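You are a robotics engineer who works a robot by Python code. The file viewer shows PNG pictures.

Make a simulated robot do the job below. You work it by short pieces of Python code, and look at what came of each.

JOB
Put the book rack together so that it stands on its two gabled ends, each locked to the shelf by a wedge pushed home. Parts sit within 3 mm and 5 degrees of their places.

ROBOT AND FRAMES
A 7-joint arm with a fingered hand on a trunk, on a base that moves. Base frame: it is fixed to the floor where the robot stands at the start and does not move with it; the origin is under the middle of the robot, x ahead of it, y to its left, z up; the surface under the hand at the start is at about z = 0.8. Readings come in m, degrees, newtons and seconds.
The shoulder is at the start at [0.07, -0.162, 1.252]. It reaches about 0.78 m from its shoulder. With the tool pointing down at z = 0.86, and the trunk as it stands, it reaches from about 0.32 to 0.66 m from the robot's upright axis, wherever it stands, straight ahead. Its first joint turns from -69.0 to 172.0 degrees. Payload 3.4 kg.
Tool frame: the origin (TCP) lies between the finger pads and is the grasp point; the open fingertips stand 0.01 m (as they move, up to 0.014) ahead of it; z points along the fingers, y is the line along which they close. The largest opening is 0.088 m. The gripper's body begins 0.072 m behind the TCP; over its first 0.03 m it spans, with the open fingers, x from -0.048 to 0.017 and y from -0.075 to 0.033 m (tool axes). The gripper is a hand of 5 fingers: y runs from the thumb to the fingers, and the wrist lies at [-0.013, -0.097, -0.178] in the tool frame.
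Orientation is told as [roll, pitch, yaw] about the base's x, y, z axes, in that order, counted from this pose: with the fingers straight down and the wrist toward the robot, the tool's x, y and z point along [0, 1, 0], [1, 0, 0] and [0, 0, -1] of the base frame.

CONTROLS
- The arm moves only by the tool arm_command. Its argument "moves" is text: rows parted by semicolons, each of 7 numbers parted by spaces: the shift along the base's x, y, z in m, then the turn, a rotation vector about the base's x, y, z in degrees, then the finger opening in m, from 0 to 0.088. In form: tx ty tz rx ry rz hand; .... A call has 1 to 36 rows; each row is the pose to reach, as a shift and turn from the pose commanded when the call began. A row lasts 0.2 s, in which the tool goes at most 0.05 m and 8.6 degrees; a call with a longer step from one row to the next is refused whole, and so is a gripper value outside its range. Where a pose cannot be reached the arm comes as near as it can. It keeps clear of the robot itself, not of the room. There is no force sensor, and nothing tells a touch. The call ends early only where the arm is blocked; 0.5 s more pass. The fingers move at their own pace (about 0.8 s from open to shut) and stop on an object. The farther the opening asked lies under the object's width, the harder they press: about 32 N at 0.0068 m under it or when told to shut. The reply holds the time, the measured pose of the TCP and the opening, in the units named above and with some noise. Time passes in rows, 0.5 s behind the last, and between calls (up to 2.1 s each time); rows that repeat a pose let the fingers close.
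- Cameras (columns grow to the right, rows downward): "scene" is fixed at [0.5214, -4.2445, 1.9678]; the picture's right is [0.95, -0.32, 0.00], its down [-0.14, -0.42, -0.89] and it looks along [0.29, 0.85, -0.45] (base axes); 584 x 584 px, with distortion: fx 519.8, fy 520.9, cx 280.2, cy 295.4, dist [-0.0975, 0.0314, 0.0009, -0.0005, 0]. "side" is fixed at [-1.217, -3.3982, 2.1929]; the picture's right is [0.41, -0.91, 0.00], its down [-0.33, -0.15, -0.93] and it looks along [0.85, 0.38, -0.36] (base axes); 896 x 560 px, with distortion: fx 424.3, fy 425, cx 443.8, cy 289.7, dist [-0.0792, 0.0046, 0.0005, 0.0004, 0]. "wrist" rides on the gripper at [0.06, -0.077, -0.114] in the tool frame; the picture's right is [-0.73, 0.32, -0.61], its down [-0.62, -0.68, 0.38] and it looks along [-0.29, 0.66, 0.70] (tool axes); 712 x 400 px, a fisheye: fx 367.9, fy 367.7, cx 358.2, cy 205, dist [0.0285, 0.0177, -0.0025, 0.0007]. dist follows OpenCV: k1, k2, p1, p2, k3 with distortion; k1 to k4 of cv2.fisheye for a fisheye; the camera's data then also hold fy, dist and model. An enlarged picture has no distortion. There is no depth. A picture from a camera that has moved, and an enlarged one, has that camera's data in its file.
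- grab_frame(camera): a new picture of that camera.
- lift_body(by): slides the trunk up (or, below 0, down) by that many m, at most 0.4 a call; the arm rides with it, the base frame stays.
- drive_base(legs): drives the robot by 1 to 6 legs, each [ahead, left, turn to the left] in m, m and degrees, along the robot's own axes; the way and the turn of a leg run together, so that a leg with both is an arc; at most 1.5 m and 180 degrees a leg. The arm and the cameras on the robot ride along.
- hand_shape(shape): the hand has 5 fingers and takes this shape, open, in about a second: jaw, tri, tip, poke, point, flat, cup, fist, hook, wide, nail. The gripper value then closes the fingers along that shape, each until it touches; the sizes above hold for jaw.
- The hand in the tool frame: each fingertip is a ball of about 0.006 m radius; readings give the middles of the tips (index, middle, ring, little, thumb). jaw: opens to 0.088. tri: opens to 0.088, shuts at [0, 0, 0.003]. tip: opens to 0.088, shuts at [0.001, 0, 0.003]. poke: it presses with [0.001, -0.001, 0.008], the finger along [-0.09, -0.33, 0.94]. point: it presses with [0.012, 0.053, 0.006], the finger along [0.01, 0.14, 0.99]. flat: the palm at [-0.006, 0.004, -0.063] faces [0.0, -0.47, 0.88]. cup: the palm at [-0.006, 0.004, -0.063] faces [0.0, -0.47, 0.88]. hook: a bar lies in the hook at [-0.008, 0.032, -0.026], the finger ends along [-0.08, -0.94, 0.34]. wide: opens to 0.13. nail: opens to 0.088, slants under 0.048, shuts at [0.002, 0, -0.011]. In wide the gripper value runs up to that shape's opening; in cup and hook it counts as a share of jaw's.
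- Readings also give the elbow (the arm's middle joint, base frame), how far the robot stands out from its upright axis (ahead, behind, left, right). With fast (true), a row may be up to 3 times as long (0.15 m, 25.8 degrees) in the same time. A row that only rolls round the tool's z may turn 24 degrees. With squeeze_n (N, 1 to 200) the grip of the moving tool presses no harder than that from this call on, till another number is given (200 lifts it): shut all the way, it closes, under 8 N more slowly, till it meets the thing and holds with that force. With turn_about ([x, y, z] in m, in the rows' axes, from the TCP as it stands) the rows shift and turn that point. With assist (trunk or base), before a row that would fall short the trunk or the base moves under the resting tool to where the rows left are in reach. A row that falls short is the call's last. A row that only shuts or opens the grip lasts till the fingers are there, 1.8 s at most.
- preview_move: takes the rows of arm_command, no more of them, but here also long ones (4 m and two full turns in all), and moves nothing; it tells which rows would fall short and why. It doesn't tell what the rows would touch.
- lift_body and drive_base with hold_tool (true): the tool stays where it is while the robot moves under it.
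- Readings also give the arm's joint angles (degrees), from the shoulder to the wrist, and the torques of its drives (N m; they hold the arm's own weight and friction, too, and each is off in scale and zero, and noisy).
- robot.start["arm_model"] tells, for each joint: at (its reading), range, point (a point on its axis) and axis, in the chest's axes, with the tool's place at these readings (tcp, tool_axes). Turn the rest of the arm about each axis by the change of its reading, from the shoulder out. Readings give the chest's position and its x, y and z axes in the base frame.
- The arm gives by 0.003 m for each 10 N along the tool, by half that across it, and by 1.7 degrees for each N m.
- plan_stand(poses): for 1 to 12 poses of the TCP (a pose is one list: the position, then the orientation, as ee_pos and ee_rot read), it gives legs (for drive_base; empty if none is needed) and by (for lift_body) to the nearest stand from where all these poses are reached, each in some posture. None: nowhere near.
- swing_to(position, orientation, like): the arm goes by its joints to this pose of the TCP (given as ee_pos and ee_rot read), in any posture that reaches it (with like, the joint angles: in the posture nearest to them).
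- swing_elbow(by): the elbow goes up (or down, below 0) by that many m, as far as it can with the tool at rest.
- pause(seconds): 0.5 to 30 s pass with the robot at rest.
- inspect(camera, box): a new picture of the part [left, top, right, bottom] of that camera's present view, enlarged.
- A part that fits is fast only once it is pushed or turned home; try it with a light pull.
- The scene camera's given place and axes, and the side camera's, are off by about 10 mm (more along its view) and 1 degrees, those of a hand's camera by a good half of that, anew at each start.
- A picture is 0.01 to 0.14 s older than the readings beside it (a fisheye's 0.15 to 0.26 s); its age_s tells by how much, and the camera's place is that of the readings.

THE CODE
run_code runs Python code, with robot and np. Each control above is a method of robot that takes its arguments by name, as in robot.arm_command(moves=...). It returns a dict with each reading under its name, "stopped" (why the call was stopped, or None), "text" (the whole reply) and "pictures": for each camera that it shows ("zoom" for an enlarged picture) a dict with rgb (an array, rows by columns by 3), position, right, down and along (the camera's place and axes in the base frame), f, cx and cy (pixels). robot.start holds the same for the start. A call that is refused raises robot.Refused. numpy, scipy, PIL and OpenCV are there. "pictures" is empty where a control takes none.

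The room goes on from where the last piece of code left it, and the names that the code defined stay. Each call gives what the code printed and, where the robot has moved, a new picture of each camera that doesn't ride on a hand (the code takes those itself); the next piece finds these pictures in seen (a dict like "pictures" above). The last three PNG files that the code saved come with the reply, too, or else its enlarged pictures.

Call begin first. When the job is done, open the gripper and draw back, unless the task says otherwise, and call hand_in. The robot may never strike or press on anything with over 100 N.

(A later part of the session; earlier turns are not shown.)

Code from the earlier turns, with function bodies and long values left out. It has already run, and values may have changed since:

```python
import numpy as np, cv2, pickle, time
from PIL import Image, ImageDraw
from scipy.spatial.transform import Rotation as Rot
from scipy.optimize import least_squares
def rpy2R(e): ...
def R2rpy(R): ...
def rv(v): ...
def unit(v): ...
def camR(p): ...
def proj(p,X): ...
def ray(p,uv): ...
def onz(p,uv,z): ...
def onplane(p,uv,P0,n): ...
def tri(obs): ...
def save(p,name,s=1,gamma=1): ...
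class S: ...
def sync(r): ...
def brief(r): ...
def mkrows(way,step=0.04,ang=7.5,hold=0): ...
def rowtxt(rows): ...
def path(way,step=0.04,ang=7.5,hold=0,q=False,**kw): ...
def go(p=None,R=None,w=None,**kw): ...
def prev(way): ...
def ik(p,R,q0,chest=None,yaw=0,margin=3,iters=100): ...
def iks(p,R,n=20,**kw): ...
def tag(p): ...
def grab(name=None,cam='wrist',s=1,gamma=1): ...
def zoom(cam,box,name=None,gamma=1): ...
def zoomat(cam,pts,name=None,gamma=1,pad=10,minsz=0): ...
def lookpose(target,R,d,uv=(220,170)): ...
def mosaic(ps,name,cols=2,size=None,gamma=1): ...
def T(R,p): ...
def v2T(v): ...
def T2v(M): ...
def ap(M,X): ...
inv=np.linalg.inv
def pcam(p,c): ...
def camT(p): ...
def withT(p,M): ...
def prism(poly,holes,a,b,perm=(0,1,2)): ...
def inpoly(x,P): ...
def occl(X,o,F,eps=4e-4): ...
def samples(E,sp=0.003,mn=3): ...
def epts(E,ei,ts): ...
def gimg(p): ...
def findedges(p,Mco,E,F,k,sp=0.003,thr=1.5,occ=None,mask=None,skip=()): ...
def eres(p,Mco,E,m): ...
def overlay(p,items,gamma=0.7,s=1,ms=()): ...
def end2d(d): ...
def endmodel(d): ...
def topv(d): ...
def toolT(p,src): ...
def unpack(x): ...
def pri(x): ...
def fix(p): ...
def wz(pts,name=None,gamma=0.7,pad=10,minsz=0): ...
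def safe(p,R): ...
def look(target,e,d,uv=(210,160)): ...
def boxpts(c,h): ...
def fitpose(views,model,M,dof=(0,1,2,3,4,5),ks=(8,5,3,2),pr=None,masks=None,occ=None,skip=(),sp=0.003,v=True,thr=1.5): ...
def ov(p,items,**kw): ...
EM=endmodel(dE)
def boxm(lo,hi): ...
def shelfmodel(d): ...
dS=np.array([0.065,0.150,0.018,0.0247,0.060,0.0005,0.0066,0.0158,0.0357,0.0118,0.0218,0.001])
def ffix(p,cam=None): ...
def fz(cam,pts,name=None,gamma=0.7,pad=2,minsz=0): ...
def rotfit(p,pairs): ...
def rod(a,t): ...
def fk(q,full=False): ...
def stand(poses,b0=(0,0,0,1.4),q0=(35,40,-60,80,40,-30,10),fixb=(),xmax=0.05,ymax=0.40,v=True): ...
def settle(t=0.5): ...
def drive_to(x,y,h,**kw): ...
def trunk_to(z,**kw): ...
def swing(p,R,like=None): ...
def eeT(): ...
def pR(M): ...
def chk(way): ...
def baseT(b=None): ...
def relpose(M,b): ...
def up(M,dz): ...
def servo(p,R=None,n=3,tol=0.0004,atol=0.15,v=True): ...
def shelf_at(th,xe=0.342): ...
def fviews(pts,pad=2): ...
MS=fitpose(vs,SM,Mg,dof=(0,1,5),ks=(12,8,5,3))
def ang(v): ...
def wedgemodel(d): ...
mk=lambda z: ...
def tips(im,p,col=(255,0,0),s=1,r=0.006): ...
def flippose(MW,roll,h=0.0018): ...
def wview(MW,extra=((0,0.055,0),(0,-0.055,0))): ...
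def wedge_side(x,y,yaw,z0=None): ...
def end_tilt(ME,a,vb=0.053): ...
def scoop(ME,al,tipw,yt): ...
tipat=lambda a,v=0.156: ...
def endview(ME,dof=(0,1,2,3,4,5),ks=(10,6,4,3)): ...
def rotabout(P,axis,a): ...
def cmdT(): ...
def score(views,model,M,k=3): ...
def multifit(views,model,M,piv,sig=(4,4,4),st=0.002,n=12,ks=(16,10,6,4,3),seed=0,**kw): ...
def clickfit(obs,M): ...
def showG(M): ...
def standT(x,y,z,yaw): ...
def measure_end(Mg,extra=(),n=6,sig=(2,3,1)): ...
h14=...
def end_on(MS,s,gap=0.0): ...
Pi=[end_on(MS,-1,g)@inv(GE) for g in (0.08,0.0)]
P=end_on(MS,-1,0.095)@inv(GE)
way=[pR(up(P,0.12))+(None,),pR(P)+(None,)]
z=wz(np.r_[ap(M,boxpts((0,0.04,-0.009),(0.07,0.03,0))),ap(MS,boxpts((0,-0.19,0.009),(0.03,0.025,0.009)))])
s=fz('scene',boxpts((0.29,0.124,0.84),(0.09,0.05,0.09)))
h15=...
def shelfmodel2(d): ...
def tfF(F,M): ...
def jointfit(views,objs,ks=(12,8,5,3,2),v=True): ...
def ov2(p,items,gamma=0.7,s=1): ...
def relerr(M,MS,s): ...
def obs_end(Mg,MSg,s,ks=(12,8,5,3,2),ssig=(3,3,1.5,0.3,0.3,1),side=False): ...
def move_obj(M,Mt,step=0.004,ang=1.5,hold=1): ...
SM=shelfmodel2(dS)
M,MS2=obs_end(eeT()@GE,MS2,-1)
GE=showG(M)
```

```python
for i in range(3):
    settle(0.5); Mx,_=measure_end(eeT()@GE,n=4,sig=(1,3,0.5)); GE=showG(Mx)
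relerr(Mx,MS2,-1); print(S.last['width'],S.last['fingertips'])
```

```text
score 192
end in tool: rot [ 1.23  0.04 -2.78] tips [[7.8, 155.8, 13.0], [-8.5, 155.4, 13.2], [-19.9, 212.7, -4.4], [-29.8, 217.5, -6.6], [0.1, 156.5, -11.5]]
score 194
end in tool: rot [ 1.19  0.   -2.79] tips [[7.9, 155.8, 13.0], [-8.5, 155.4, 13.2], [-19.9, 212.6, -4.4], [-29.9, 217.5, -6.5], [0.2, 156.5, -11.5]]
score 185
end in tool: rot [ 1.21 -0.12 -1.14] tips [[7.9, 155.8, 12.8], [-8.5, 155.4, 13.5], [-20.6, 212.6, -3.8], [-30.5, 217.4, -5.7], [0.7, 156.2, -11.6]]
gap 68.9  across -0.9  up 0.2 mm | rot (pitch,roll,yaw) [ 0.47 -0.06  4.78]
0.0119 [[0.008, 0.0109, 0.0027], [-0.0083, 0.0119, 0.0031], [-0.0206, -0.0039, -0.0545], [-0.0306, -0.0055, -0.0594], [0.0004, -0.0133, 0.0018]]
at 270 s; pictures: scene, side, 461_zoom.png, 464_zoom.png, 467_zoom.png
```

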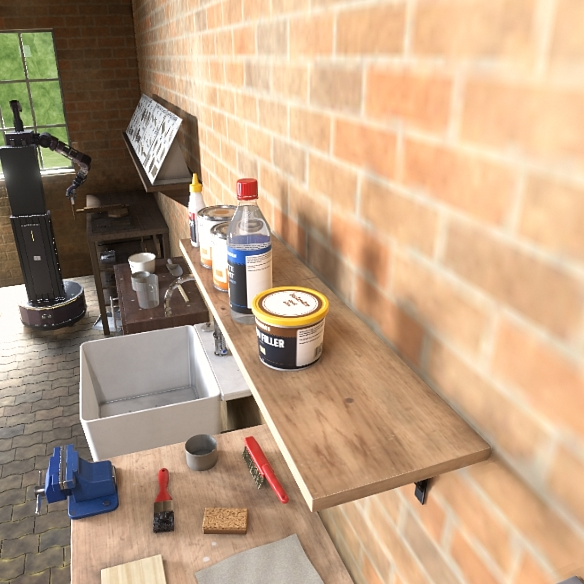

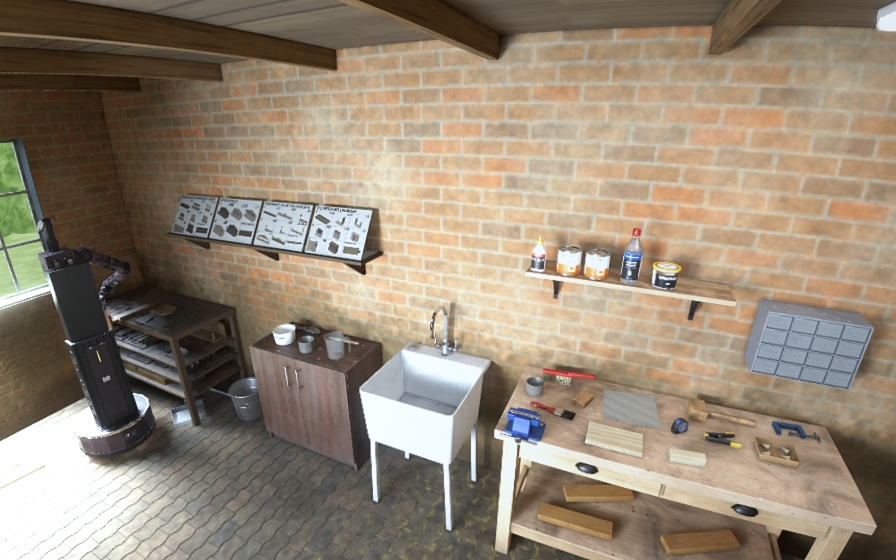

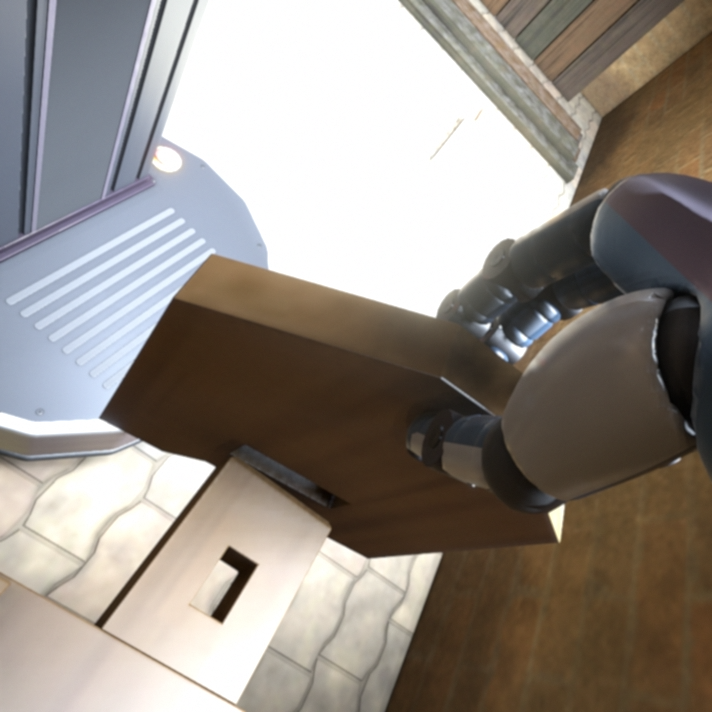

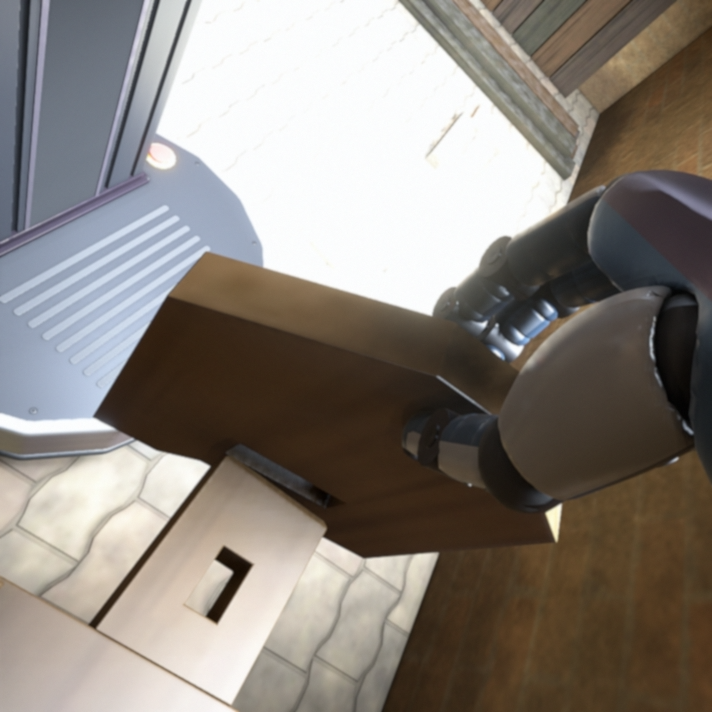

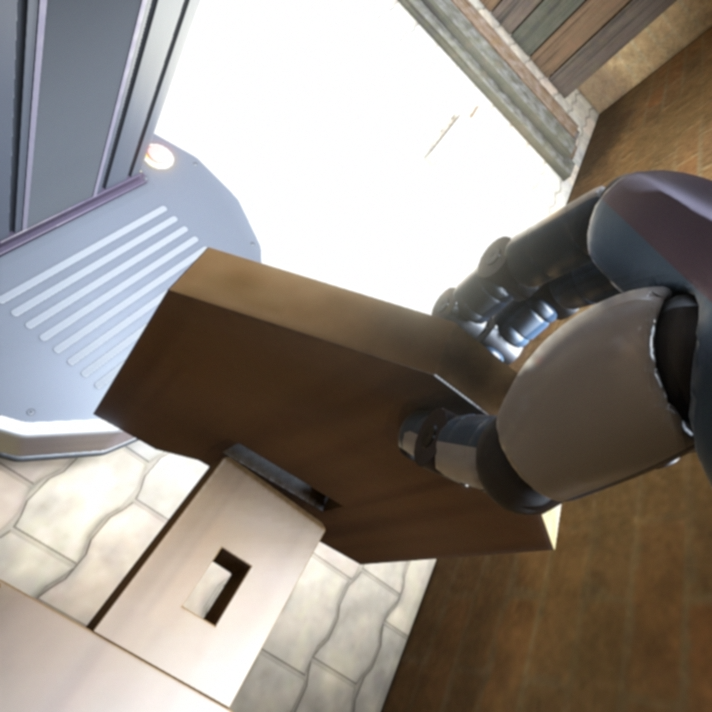

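```python
h16=r'''
def step_end(M,MSx,s,gap,gy=0.5,gr=1.0,gt=1.0,dz=0.0,step=0.003):
    """move the held end toward the target, pivoting at the mortise"""
    Mt=end_on(MSx,s,gap); piv=np.array([0,0.0542,-0.009]); P=ap(M,piv); A=MSx[:3,:3]
    w=A.T@Rot.from_matrix(Mt[:3,:3]@M[:3,:3].T).as_rotvec(); R=Rot.from_rotvec(A@(w*[gr,gr,gy])).as_matrix()
    d=A.T@(ap(Mt,piv)-P); d=A@(d*[gt,1,gt]+[0,0,dz])
    D=T(R,P-R@P+d); G=inv(eeT())@M
    go(*pR(D@cmdT()),step=step,ang=1.5,hold=1,q=True); return eeT()@G
'''
exec(h16); open('h16.py','w').write(h16)
Mg=step_end(Mx,MS2,-1,0.065,gy=0.75)
M,MS3=obs_end(Mg,MS2,-1); GE=showG(M)
Mg=step_end(M,MS3,-1,0.064,gy=0.3)
Mg=step_end(end_on(MS3,-1,0.064),MS3,-1,0.052,gy=0); Mg=eeT()@GE
M,MS4=obs_end(Mg,MS3,-1); GE=showG(M)
```

```text
score 190
joint {(0, 0): (283, 0.24), (0, 1): (210, 0.53), (1, 0): (483, 0.51), (1, 1): (540, 0.55)} cam shift mm [-1.3  1.5]
gap 65.2  across -0.4  up 1.0 mm | rot (pitch,roll,yaw) [ 0.28 -0.24  1.16]
shelf [0.4805 0.1209 0.7997] [ -0.06   0.09 -90.47]
end in tool: rot [ 1.48  0.03 -1.08] tips [[7.8, 155.9, 12.6], [-8.5, 155.5, 13.3], [-20.5, 212.7, -4.2], [-30.4, 217.5, -6.1], [0.7, 156.1, -11.8]]
score 188
joint {(0, 0): (283, 0.39), (0, 1): (161, 0.63), (1, 0): (456, 0.5), (1, 1): (487, 0.54)} cam shift mm [-0.4  2.4]
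gap 54.5  across 0.1  up -0.2 mm | rot (pitch,roll,yaw) [-1.08 -0.18 -1.91]
shelf [0.4825 0.1208 0.8006] [ -0.02   0.04 -90.52]
end in tool: rot [0.78 0.05 1.63] tips [[7.8, 154.7, 13.9], [-6.5, 155.4, 13.4], [-20.2, 212.5, -2.3], [-30.3, 217.4, -3.7], [-0.2, 155.3, -11.9]]
at 273 s; pictures: scene, side, m.png
```

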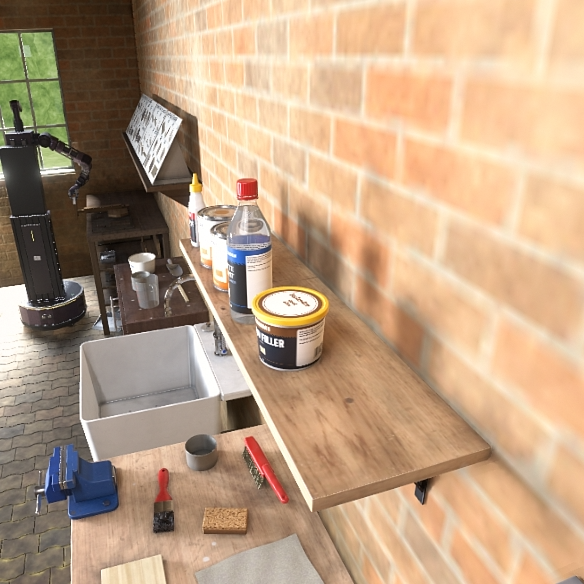

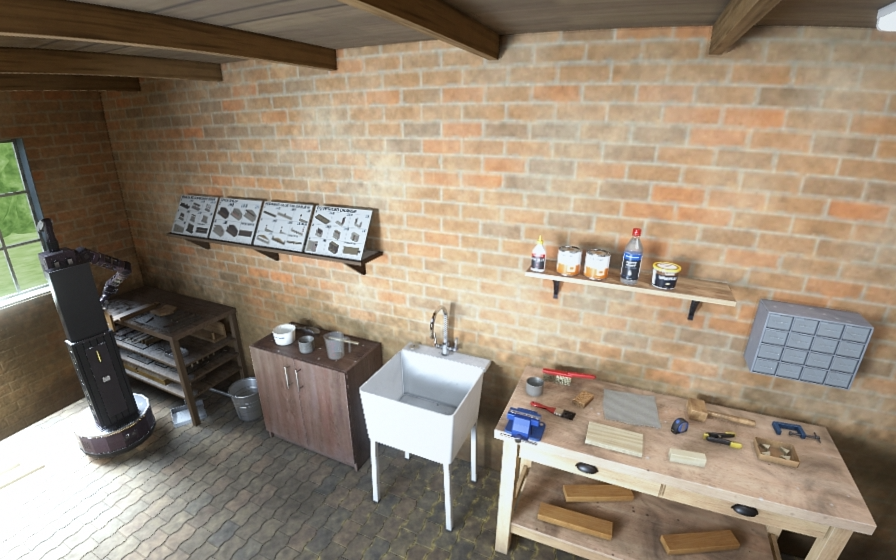

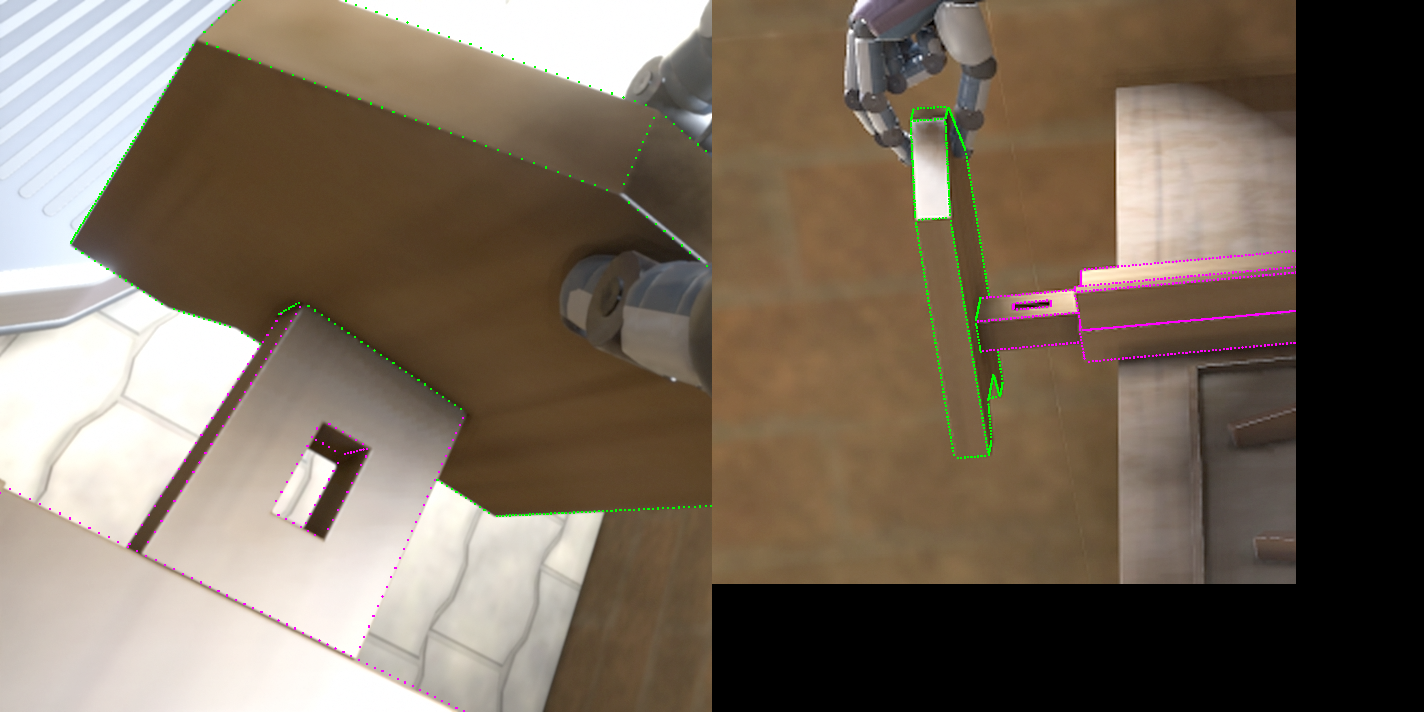

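```python
def shelf_scene(MSx,s=-1):
    v=fz('scene',ap(MSx,boxpts((0,0,0.02),(0.07,0.2,0.03)))); Mq=fitpose([v],SM,MSx,dof=(0,2),ks=(8,5,3),v=False); return Mq[:3,3]
print(shelf_scene(MS))
for gap in (0.045,0.035):
    Mg=step_end(M,MS4,-1,gap,gy=0.3,gr=0.7,gt=0.5,dz=0.0002)
    M,MS4=obs_end(Mg,MS4,-1); GE=showG(M); x_=shelf_scene(MS); print(x_)
    if x_[0]>0.485: break
```

```text
[0.4811 0.1231 0.8007]
score 180
joint {(0, 0): (237, 0.16), (0, 1): (168, 0.48), (1, 0): (466, 0.45), (1, 1): (479, 0.48)} cam shift mm [-0.3  1.9]
gap 48.3  across -0.3  up -0.9 mm | rot (pitch,roll,yaw) [-2.6  -0.07 -0.59]
shelf [0.4816 0.1208 0.8006] [ -0.06   0.03 -90.78]
end in tool: rot [-1.65  0.07  1.07] tips [[7.9, 153.7, 13.3], [-6.5, 153.7, 14.0], [-20.0, 211.5, 0.7], [-30.0, 216.4, -0.6], [0.2, 154.8, -11.2]]
[0.4811 0.1231 0.8007]
score 169
joint {(0, 0): (278, 0.32), (0, 1): (103, 0.56), (1, 0): (453, 0.48), (1, 1): (405, 0.54)} cam shift mm [0.2 1.7]
gap 42.0  across -0.0  up -0.9 mm | rot (pitch,roll,yaw) [-3.56  0.05 -0.71]
shelf [0.4831 0.1193 0.8017] [  0.02  -0.   -90.44]
end in tool: rot [-4.05  0.03  1.05] tips [[8.0, 154.5, 12.4], [-6.4, 154.5, 13.2], [-19.9, 212.7, 2.2], [-29.9, 217.7, 1.2], [-0.5, 157.6, -12.3]]
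[0.4798 0.1231 0.8006]
at 275 s; pictures: scene, side, m.png
```

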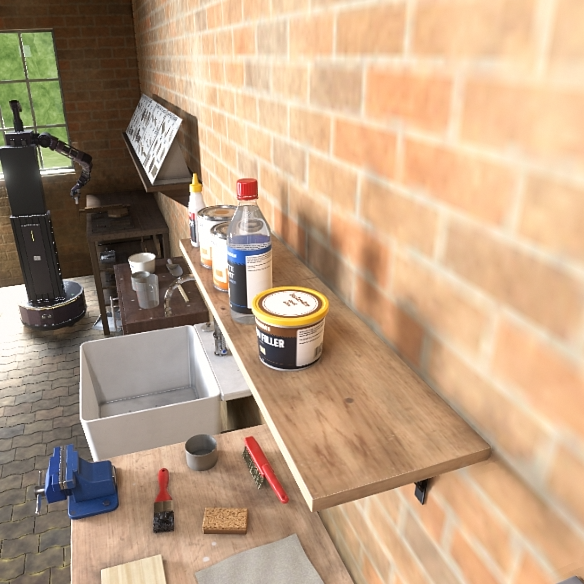

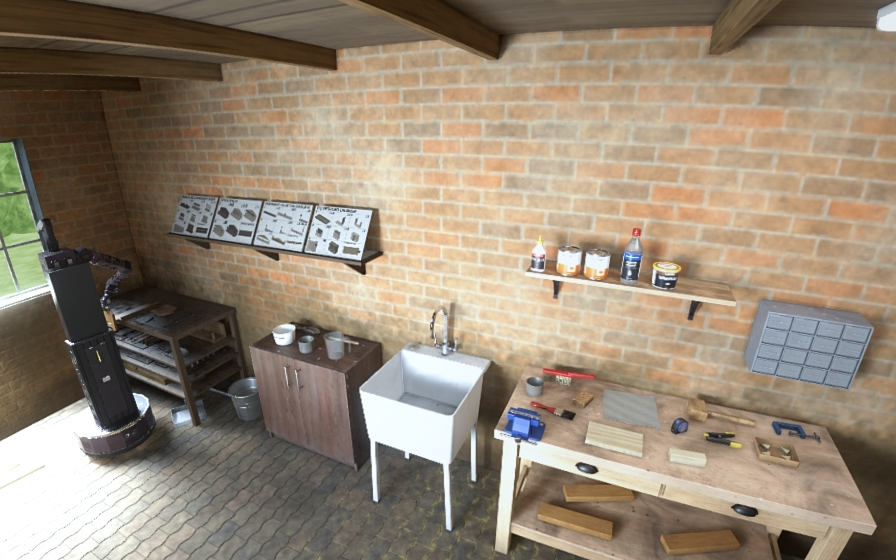

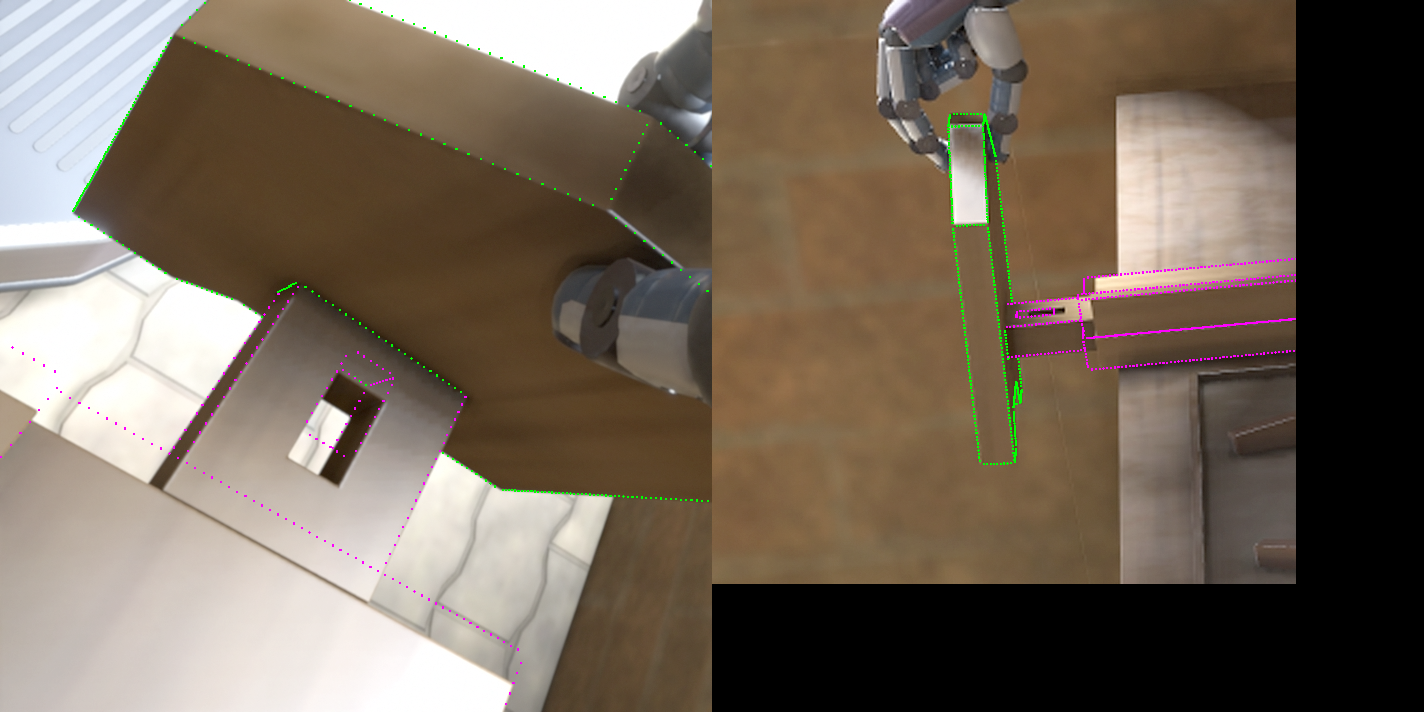

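```python
h17=r'''
def slide_search(views,MSx,s,rng=(-0.004,0.022)):
    """find the shelf's shift along its axis from the shoulder edges"""
    E,F=SM; keep=[i for i,(a,b) in enumerate(E) if abs(a[1]-b[1])<1e-6 and s*a[1]>0]; mod=(E[keep],F); best=None
    for d in np.arange(rng[0],rng[1],0.0007):
        Mq=MSx@T(np.eye(3),[0,-s*d,0]); sc=0
        for p in views:
            C=inv(camT(p))@Mq; m=findedges(p,C,mod[0],F,3,thr=2.5); e=eres(p,C,mod[0],m); sc+=np.sum(np.exp(-(e/2.0)**2))
        if best is None or sc>best[0]: best=(sc,d,Mq)
    print('shelf slid %.1f mm (score %d)'%(best[1]*1000,best[0])); return best[2]
def obs_end(Mg,MSg,s,ks=(10,7,5,3,2),ssig=(3,3,1.5,0.3,0.3,1),side=False):
    Mg,_=measure_end(Mg,n=4,sig=(2.5,2,0.5))
    z=wz(np.r_[ap(Mg,boxpts((0,0.05,-0.009),(0.075,0.05,0))),ap(MSg,boxpts((0,s*0.175,0.009),(0.03,0.035,0.009)))],pad=4)
    c=ap(MSg,[0,s*0.19,0.03]); vs=[z,fz('scene',boxpts(c,(0.075,0.04,0.08)))]
    if side: vs.append(fz('side',boxpts(c,(0.075,0.07,0.08))))
    MSg=slide_search(vs[:1],MSg,s)
    (M,MSn),vs=jointfit(vs,[(Mg,EM,(0,0.054,0),(1,1,1,0.4,0.4,0.4)),(MSg,SM,(0,s*0.19,0.009),ssig)],ks=ks)
    relerr(M,MSn,s); print('shelf',MSn[:3,3],np.round(np.degrees(T2v(MSn)[3:]),2))
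    mosaic([ov2(v,[(M,EM),(MSn,SM)]) for v in vs],'m',cols=len(vs))
    return M,MSn
'''
exec(h17); open('h17.py','w').write(h17)
M,MS4=obs_end(M,MS4,-1); GE=showG(M); brief(S.last)
```

```text
score 174
shelf slid 5.8 mm (score 32)
joint {(0, 0): (273, 0.31), (0, 1): (163, 0.49), (1, 0): (452, 0.48), (1, 1): (460, 0.44)} cam shift mm [0.4 1.7]
gap 47.7  across -0.2  up -1.2 mm | rot (pitch,roll,yaw) [-3.45  0.05 -0.93]
shelf [0.4889 0.1199 0.8016] [ -0.06   0.09 -90.21]
end in tool: rot [-4.05  0.03  1.05] tips [[8.0, 154.5, 12.5], [-6.4, 154.5, 13.2], [-19.9, 212.7, 2.3], [-29.9, 217.7, 1.2], [-0.5, 157.6, -12.3]]
t 274.7 pos [0.2867, 0.1201, 0.9141] rot [-0.1, 0.5, 179.9] w 0.0119 stop None 
  q [7.3, 59.0, -43.6, 83.7, 101.0, -56.9, -102.6] tq [5.15, 11.2, 4.37, 0.64, -0.06, -0.16, -0.05] elb [0.4041, -0.0764, 1.2474] base [-0.0264, -0.1456, 83.8] chest [-0.0233, -0.1473, 1.4205]
at 275 s; pictures: m.png
```

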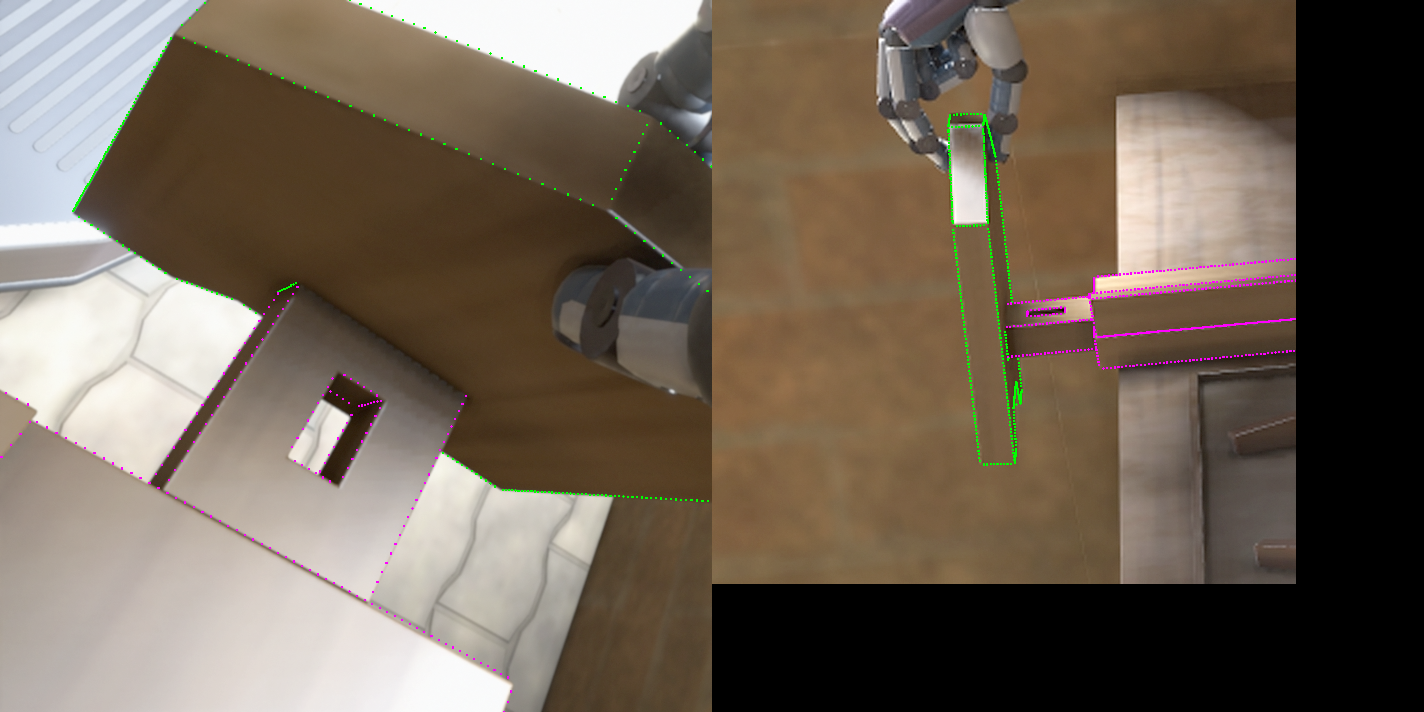

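```python
def pitch_tool(a,MSx,d=(0,0,0),step=0.002):
    P=ap(cmdT(),[0,-0.001,0.003]); D=rotabout(P,MSx[:3,0],a); D[:3,3]+=MSx[:3,:3]@np.array(d,float)
    go(*pR(D@cmdT()),step=step,ang=1.0,hold=1,q=True)
pitch_tool(4,MS4,(0,0,0.0005))
Mg=rotabout(ap(M,[0,0.155,0]),MS4[:3,0],3)@M
M,MS4=obs_end(Mg,MS4,-1); GE=showG(M)
```

```text
score 167
shelf slid 2.3 mm (score 36)
joint {(0, 0): (276, 0.25), (0, 1): (173, 0.47), (1, 0): (449, 0.41), (1, 1): (471, 0.52)} cam shift mm [1.4 2.2]
gap 47.7  across -0.2  up -0.8 mm | rot (pitch,roll,yaw) [-2.98  0.15 -0.25]
shelf [0.491  0.1188 0.8028] [  0.01   0.01 -90.59]
end in tool: rot [-7.48 -0.05  0.65] tips [[8.0, 153.0, 13.2], [-6.4, 152.9, 13.9], [-19.8, 211.7, 6.3], [-29.9, 216.7, 5.5], [-0.2, 157.5, -11.4]]
at 276 s; pictures: scene, side, m.png
```

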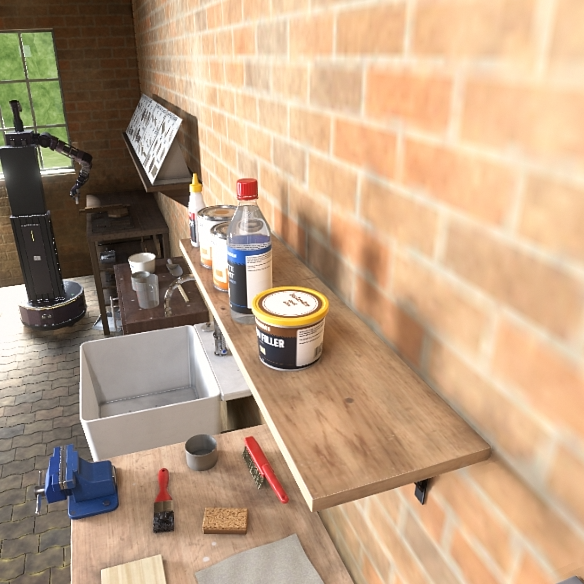

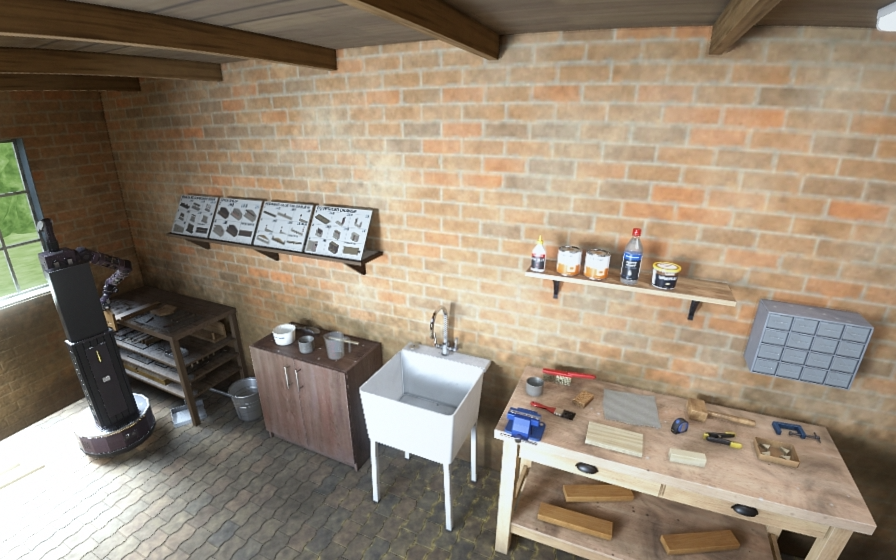

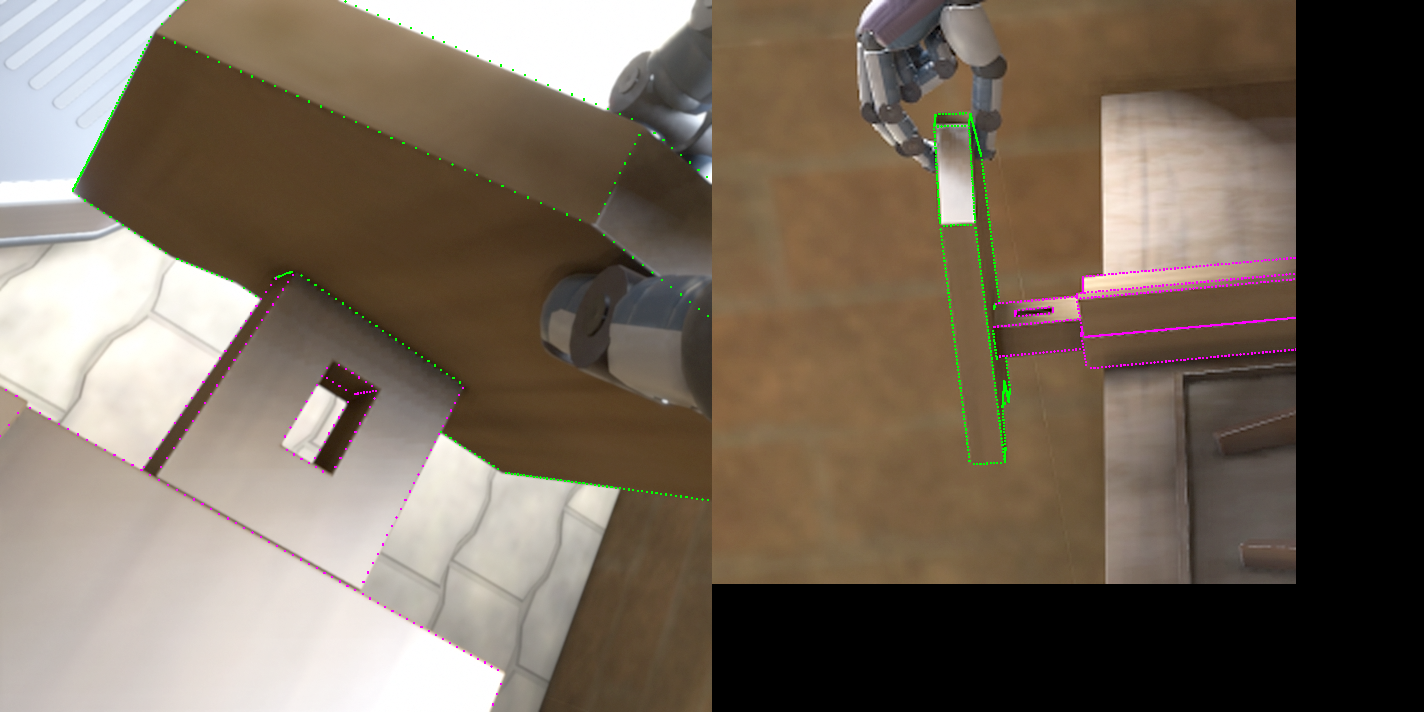

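```python
print(S.last['joint torques'])
pitch_tool(0,MS4,(0,-0.006,0.0003))
Mg=rotabout(ap(M,[0,0.054,0]),MS4[:3,0],3)@M
M,MS4=obs_end(Mg,MS4,-1); GE=showG(M); print(S.last['joint torques'])
```

```text
[6.33, 10.99, 4.71, 2.0, 0.17, -0.08, 0.01]
score 172
shelf slid -2.6 mm (score 29)
joint {(0, 0): (273, 0.23), (0, 1): (171, 0.47), (1, 0): (461, 0.46), (1, 1): (475, 0.48)} cam shift mm [-0.5  0.7]
gap 41.6  across -0.4  up -0.4 mm | rot (pitch,roll,yaw) [2.21 0.1  1.73]
shelf [0.4886 0.1203 0.8006] [ -0.11   0.09 -90.53]
end in tool: rot [-2.82 -0.03 -1.29] tips [[7.7, 154.3, 13.5], [-6.7, 154.3, 13.7], [-19.7, 212.3, 0.9], [-29.7, 217.3, -0.6], [0.3, 156.9, -11.7]]
[5.55, 7.64, 4.35, 3.49, 0.92, -0.1, 0.01]
at 277 s; pictures: scene, side, m.png
```

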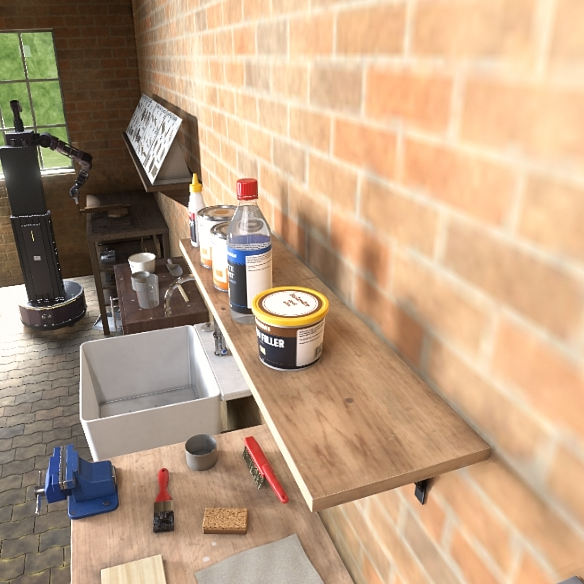

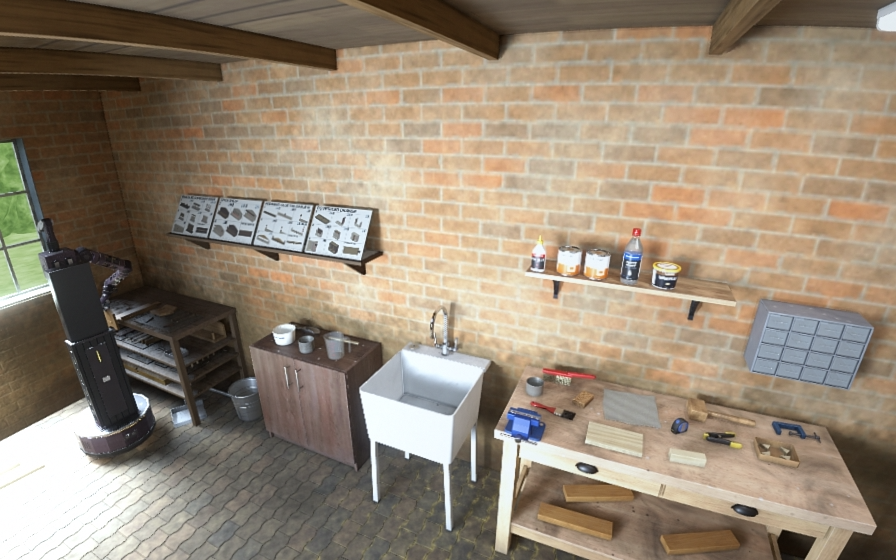

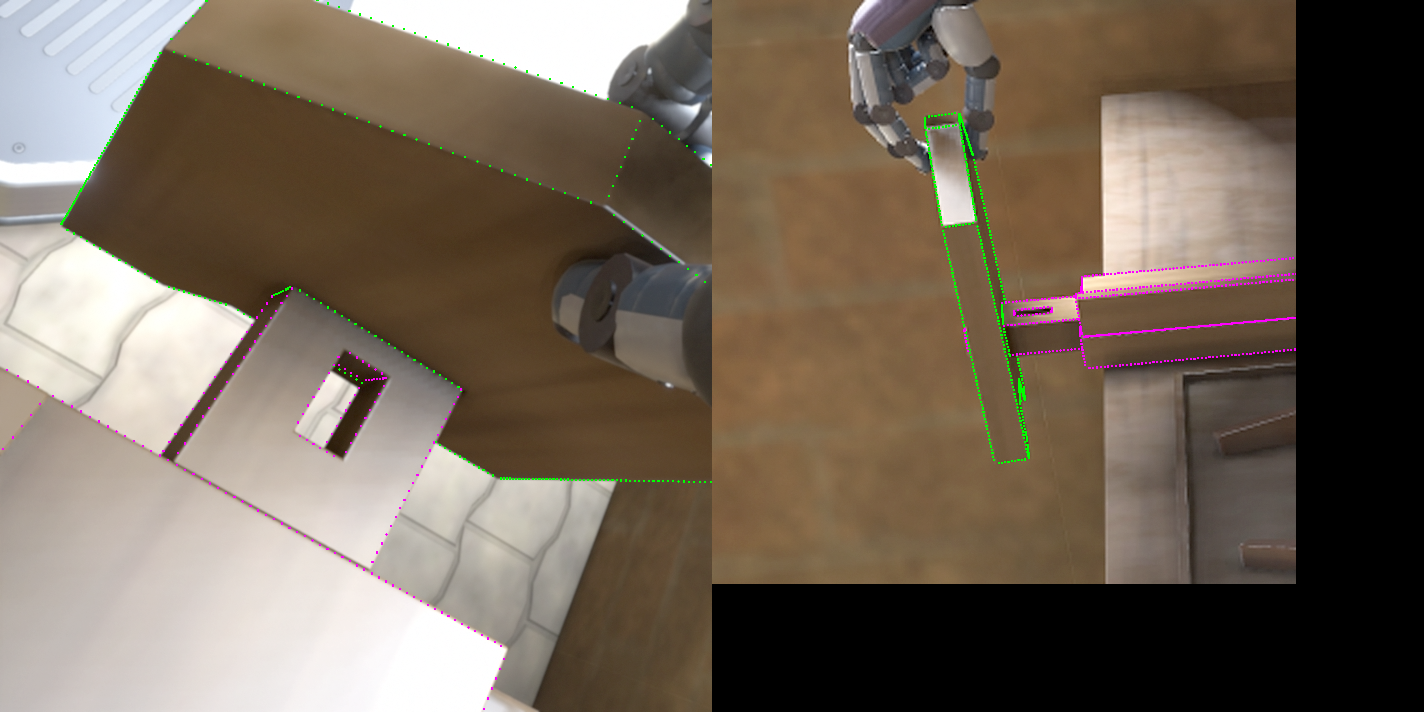

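```python
def relv(M,MSx,s):
    D=inv(MSx)@M; c=ap(D,[0,0.0542,-0.009]); rot=np.degrees(Rot.from_matrix(D[:3,:3]@(inv(MSx)@end_on(MSx,s))[:3,:3].T).as_rotvec()); return s*c[1]-0.15,c[0],c[2]-0.009,rot
for i in range(4):
    gap,ac,u,rot=relv(M,MS4,-1)
    adv=np.clip(np.radians(rot[0]+0.7)*0.1,-0.004,0.005)
    print('>> advance',round(adv*1000,1))
    pitch_tool(0,MS4,(0,adv,0))
    Mg=T(np.eye(3),MS4[:3,1]*adv)@M
    M,MS4=obs_end(Mg,MS4,-1); GE=showG(M); print(S.last['joint torques'])
    if MS4[0,3]>0.4925: break
```

```text
>> advance 5.0
score 174
shelf slid 0.9 mm (score 33)
joint {(0, 0): (271, 0.25), (0, 1): (171, 0.48), (1, 0): (443, 0.43), (1, 1): (483, 0.51)} cam shift mm [-0.4  1.7]
gap 41.1  across -0.2  up 0.4 mm | rot (pitch,roll,yaw) [ 0.55 -0.06  1.6 ]
shelf [0.4893 0.1201 0.8005] [ -0.08   0.09 -90.67]
end in tool: rot [-4.26  0.21 -1.13] tips [[7.7, 153.8, 13.5], [-6.7, 153.8, 13.7], [-19.5, 212.2, 2.4], [-29.4, 217.2, 1.0], [0.2, 157.0, -11.6]]
[5.48, 10.08, 4.45, 1.84, 0.4, -0.16, -0.03]
>> advance 2.2
score 180
shelf slid 0.9 mm (score 32)
joint {(0, 0): (279, 0.22), (0, 1): (159, 0.55), (1, 0): (449, 0.42), (1, 1): (495, 0.59)} cam shift mm [0.2 1.7]
gap 37.5  across -0.0  up 0.5 mm | rot (pitch,roll,yaw) [1.01 0.05 2.02]
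shelf [0.4901 0.1193 0.8015] [  0.05  -0.02 -90.96]
end in tool: rot [-3.74  0.09 -1.16] tips [[7.7, 154.2, 13.4], [-6.8, 154.2, 13.6], [-19.7, 212.4, 1.8], [-29.7, 217.4, 0.3], [0.2, 157.1, -11.7]]
[5.13, 10.2, 4.47, 2.33, 0.61, -0.26, 0.06]
>> advance 3.0
score 179
shelf slid -0.5 mm (score 33)
joint {(0, 0): (278, 0.25), (0, 1): (166, 0.54), (1, 0): (439, 0.42), (1, 1): (509, 0.51)} cam shift mm [0.6 1.8]
gap 34.1  across -0.2  up 0.5 mm | rot (pitch,roll,yaw) [0.79 0.27 1.69]
shelf [0.4895 0.1206 0.8016] [ -0.01   0.05 -90.68]
end in tool: rot [-4.05 -0.25 -1.2 ] tips [[7.7, 154.2, 13.4], [-6.7, 154.2, 13.6], [-20.0, 212.4, 2.1], [-30.0, 217.3, 0.7], [0.2, 157.3, -11.7]]
[6.06, 10.33, 4.08, 2.15, 0.64, -0.23, 0.03]
>> advance 2.6
score 176
shelf slid 0.2 mm (score 33)
joint {(0, 0): (274, 0.29), (0, 1): (143, 0.5), (1, 0): (443, 0.46), (1, 1): (505, 0.52)} cam shift mm [-1.1  1.5]
gap 33.3  across -0.2  up 0.5 mm | rot (pitch,roll,yaw) [0.53 0.41 1.62]
shelf [0.4891 0.1186 0.8003] [ -0.04   0.03 -90.66]
end in tool: rot [-4.22 -0.34 -1.04] tips [[7.7, 153.9, 13.5], [-6.7, 153.8, 13.7], [-20.1, 212.0, 2.5], [-30.1, 217.0, 1.0], [0.2, 157.0, -11.6]]
[5.52, 9.56, 4.23, 1.37, 0.45, -0.32, 0.0]
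at 280 s; pictures: scene, side, m.png
```

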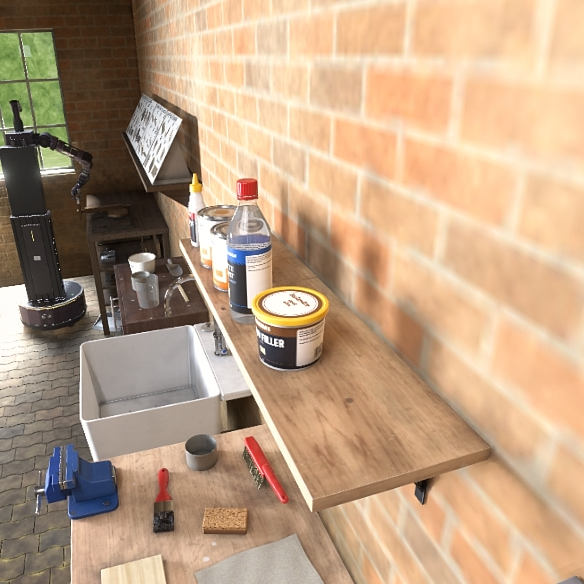

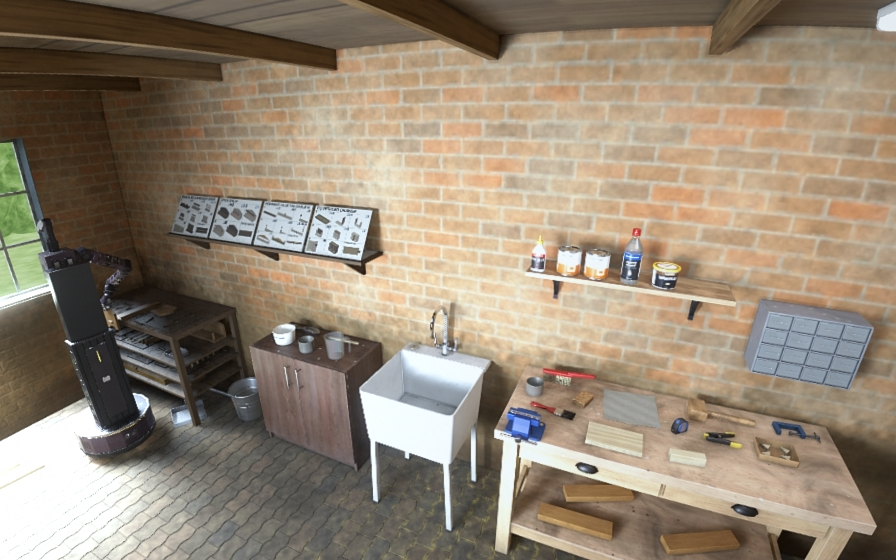

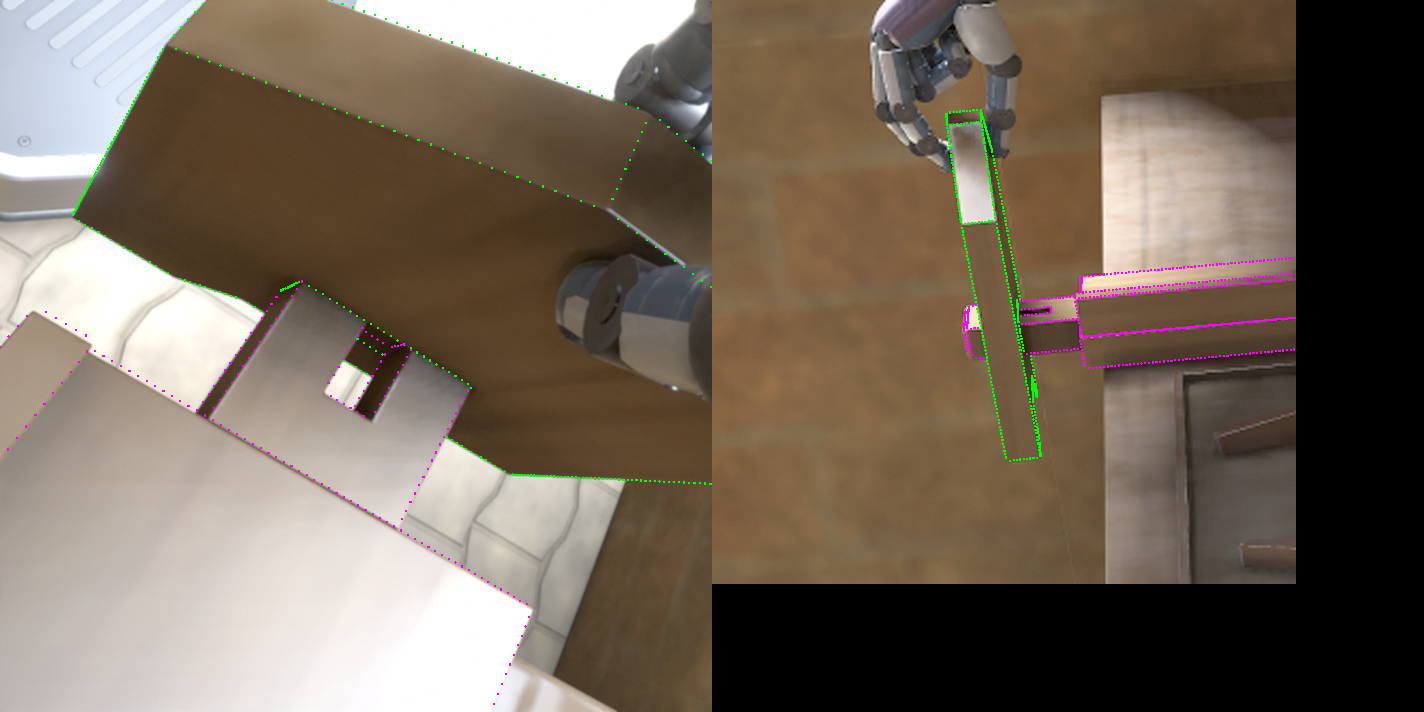

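```python
import io,contextlib
def walk(M,MSx,s,n,xlim,gapstop=0.0008):
    for i in range(n):
        gap,ac,u,rot=relv(M,MSx,s); pit=-s*rot[0]
        if gap<gapstop and pit<0.6: break
        adv=np.clip(np.radians(pit+0.8)*0.1,-0.004,0.005)
        adv=min(adv,gap+np.radians(pit)*0.1+0.0007)
        D=rotabout(ap(M,[0,0.054,0]),MSx[:3,2],-0.25*rot[2]); D[:3,3]+=MSx[:3,:3]@[0,-s*adv,-np.clip(u,-0.0005,0.0005)*0.5]
        go(*pR(D@cmdT()),step=0.002,ang=1,hold=1,q=True)
        with contextlib.redirect_stdout(io.StringIO()): M,MSx=obs_end(D@M,MSx,s)
        print('adv %.1f ->'%(adv*1000),end=' '); relerr(M,MSx,s); print('    shelf',MSx[:3,3],'tips v',np.round(ap(inv(M)@eeT(),S.last['fingertips'])[[0,1,4],1]*1000,1),'J5',S.last['joint torques'][4])
        if MSx[0,3]>xlim: break
    return M,MSx
M,MS4=walk(M,MS4,-1,9,0.493)
```

```text
adv 2.3 -> gap 30.3  across -0.3  up 0.7 mm | rot (pitch,roll,yaw) [0.73 0.09 1.65]
    shelf [0.489  0.1203 0.7999] tips v [154.  154.  157.1] J5 0.61
adv 2.7 -> gap 27.9  across 0.1  up 0.7 mm | rot (pitch,roll,yaw) [ 0.31  0.49 -0.01]
    shelf [0.4894 0.1202 0.8005] tips v [153.8 153.5 156.8] J5 0.61
adv 1.9 -> gap 24.8  across 0.2  up 0.4 mm | rot (pitch,roll,yaw) [ 1.13  0.21 -0.41]
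    shelf [0.49   0.1201 0.7997] tips v [154.5 154.4 157.3] J5 0.55
adv 3.4 -> gap 21.1  across 0.3  up 0.5 mm | rot (pitch,roll,yaw) [ 1.31  0.28 -1.  ]
    shelf [0.4881 0.1217 0.7998] tips v [154.9 154.7 157.5] J5 0.33
adv 3.7 -> gap 21.3  across 0.2  up 0.1 mm | rot (pitch,roll,yaw) [-0.11  0.17  0.15]
    shelf [0.4882 0.12   0.8001] tips v [154.2 154.3 157.3] J5 0.14
adv 1.2 -> gap 21.5  across 0.2  up 0.1 mm | rot (pitch,roll,yaw) [-0.69  0.25  0.24]
    shelf [0.4897 0.1197 0.8   ] tips v [153.3 153.4 156.7] J5 0.05
adv 0.2 -> gap 21.1  across 0.2  up 0.1 mm | rot (pitch,roll,yaw) [-1.11  0.24  0.03]
    shelf [0.4882 0.1206 0.8001] tips v [153.4 153.6 157. ] J5 -0.21
adv -0.5 -> gap 21.5  across 0.4  up -0.1 mm | rot (pitch,roll,yaw) [-1.08  0.16  0.21]
    shelf [0.4874 0.1207 0.7987] tips v [154.3 154.4 157.8] J5 -0.17
adv -0.5 -> gap 21.1  across 0.4  up -0.6 mm | rot (pitch,roll,yaw) [-0.73  0.35  0.11]
    shelf [0.4873 0.1216 0.799 ] tips v [154.7 154.7 158. ] J5 -0.06
at 286 s; pictures: scene, side, m.png
```

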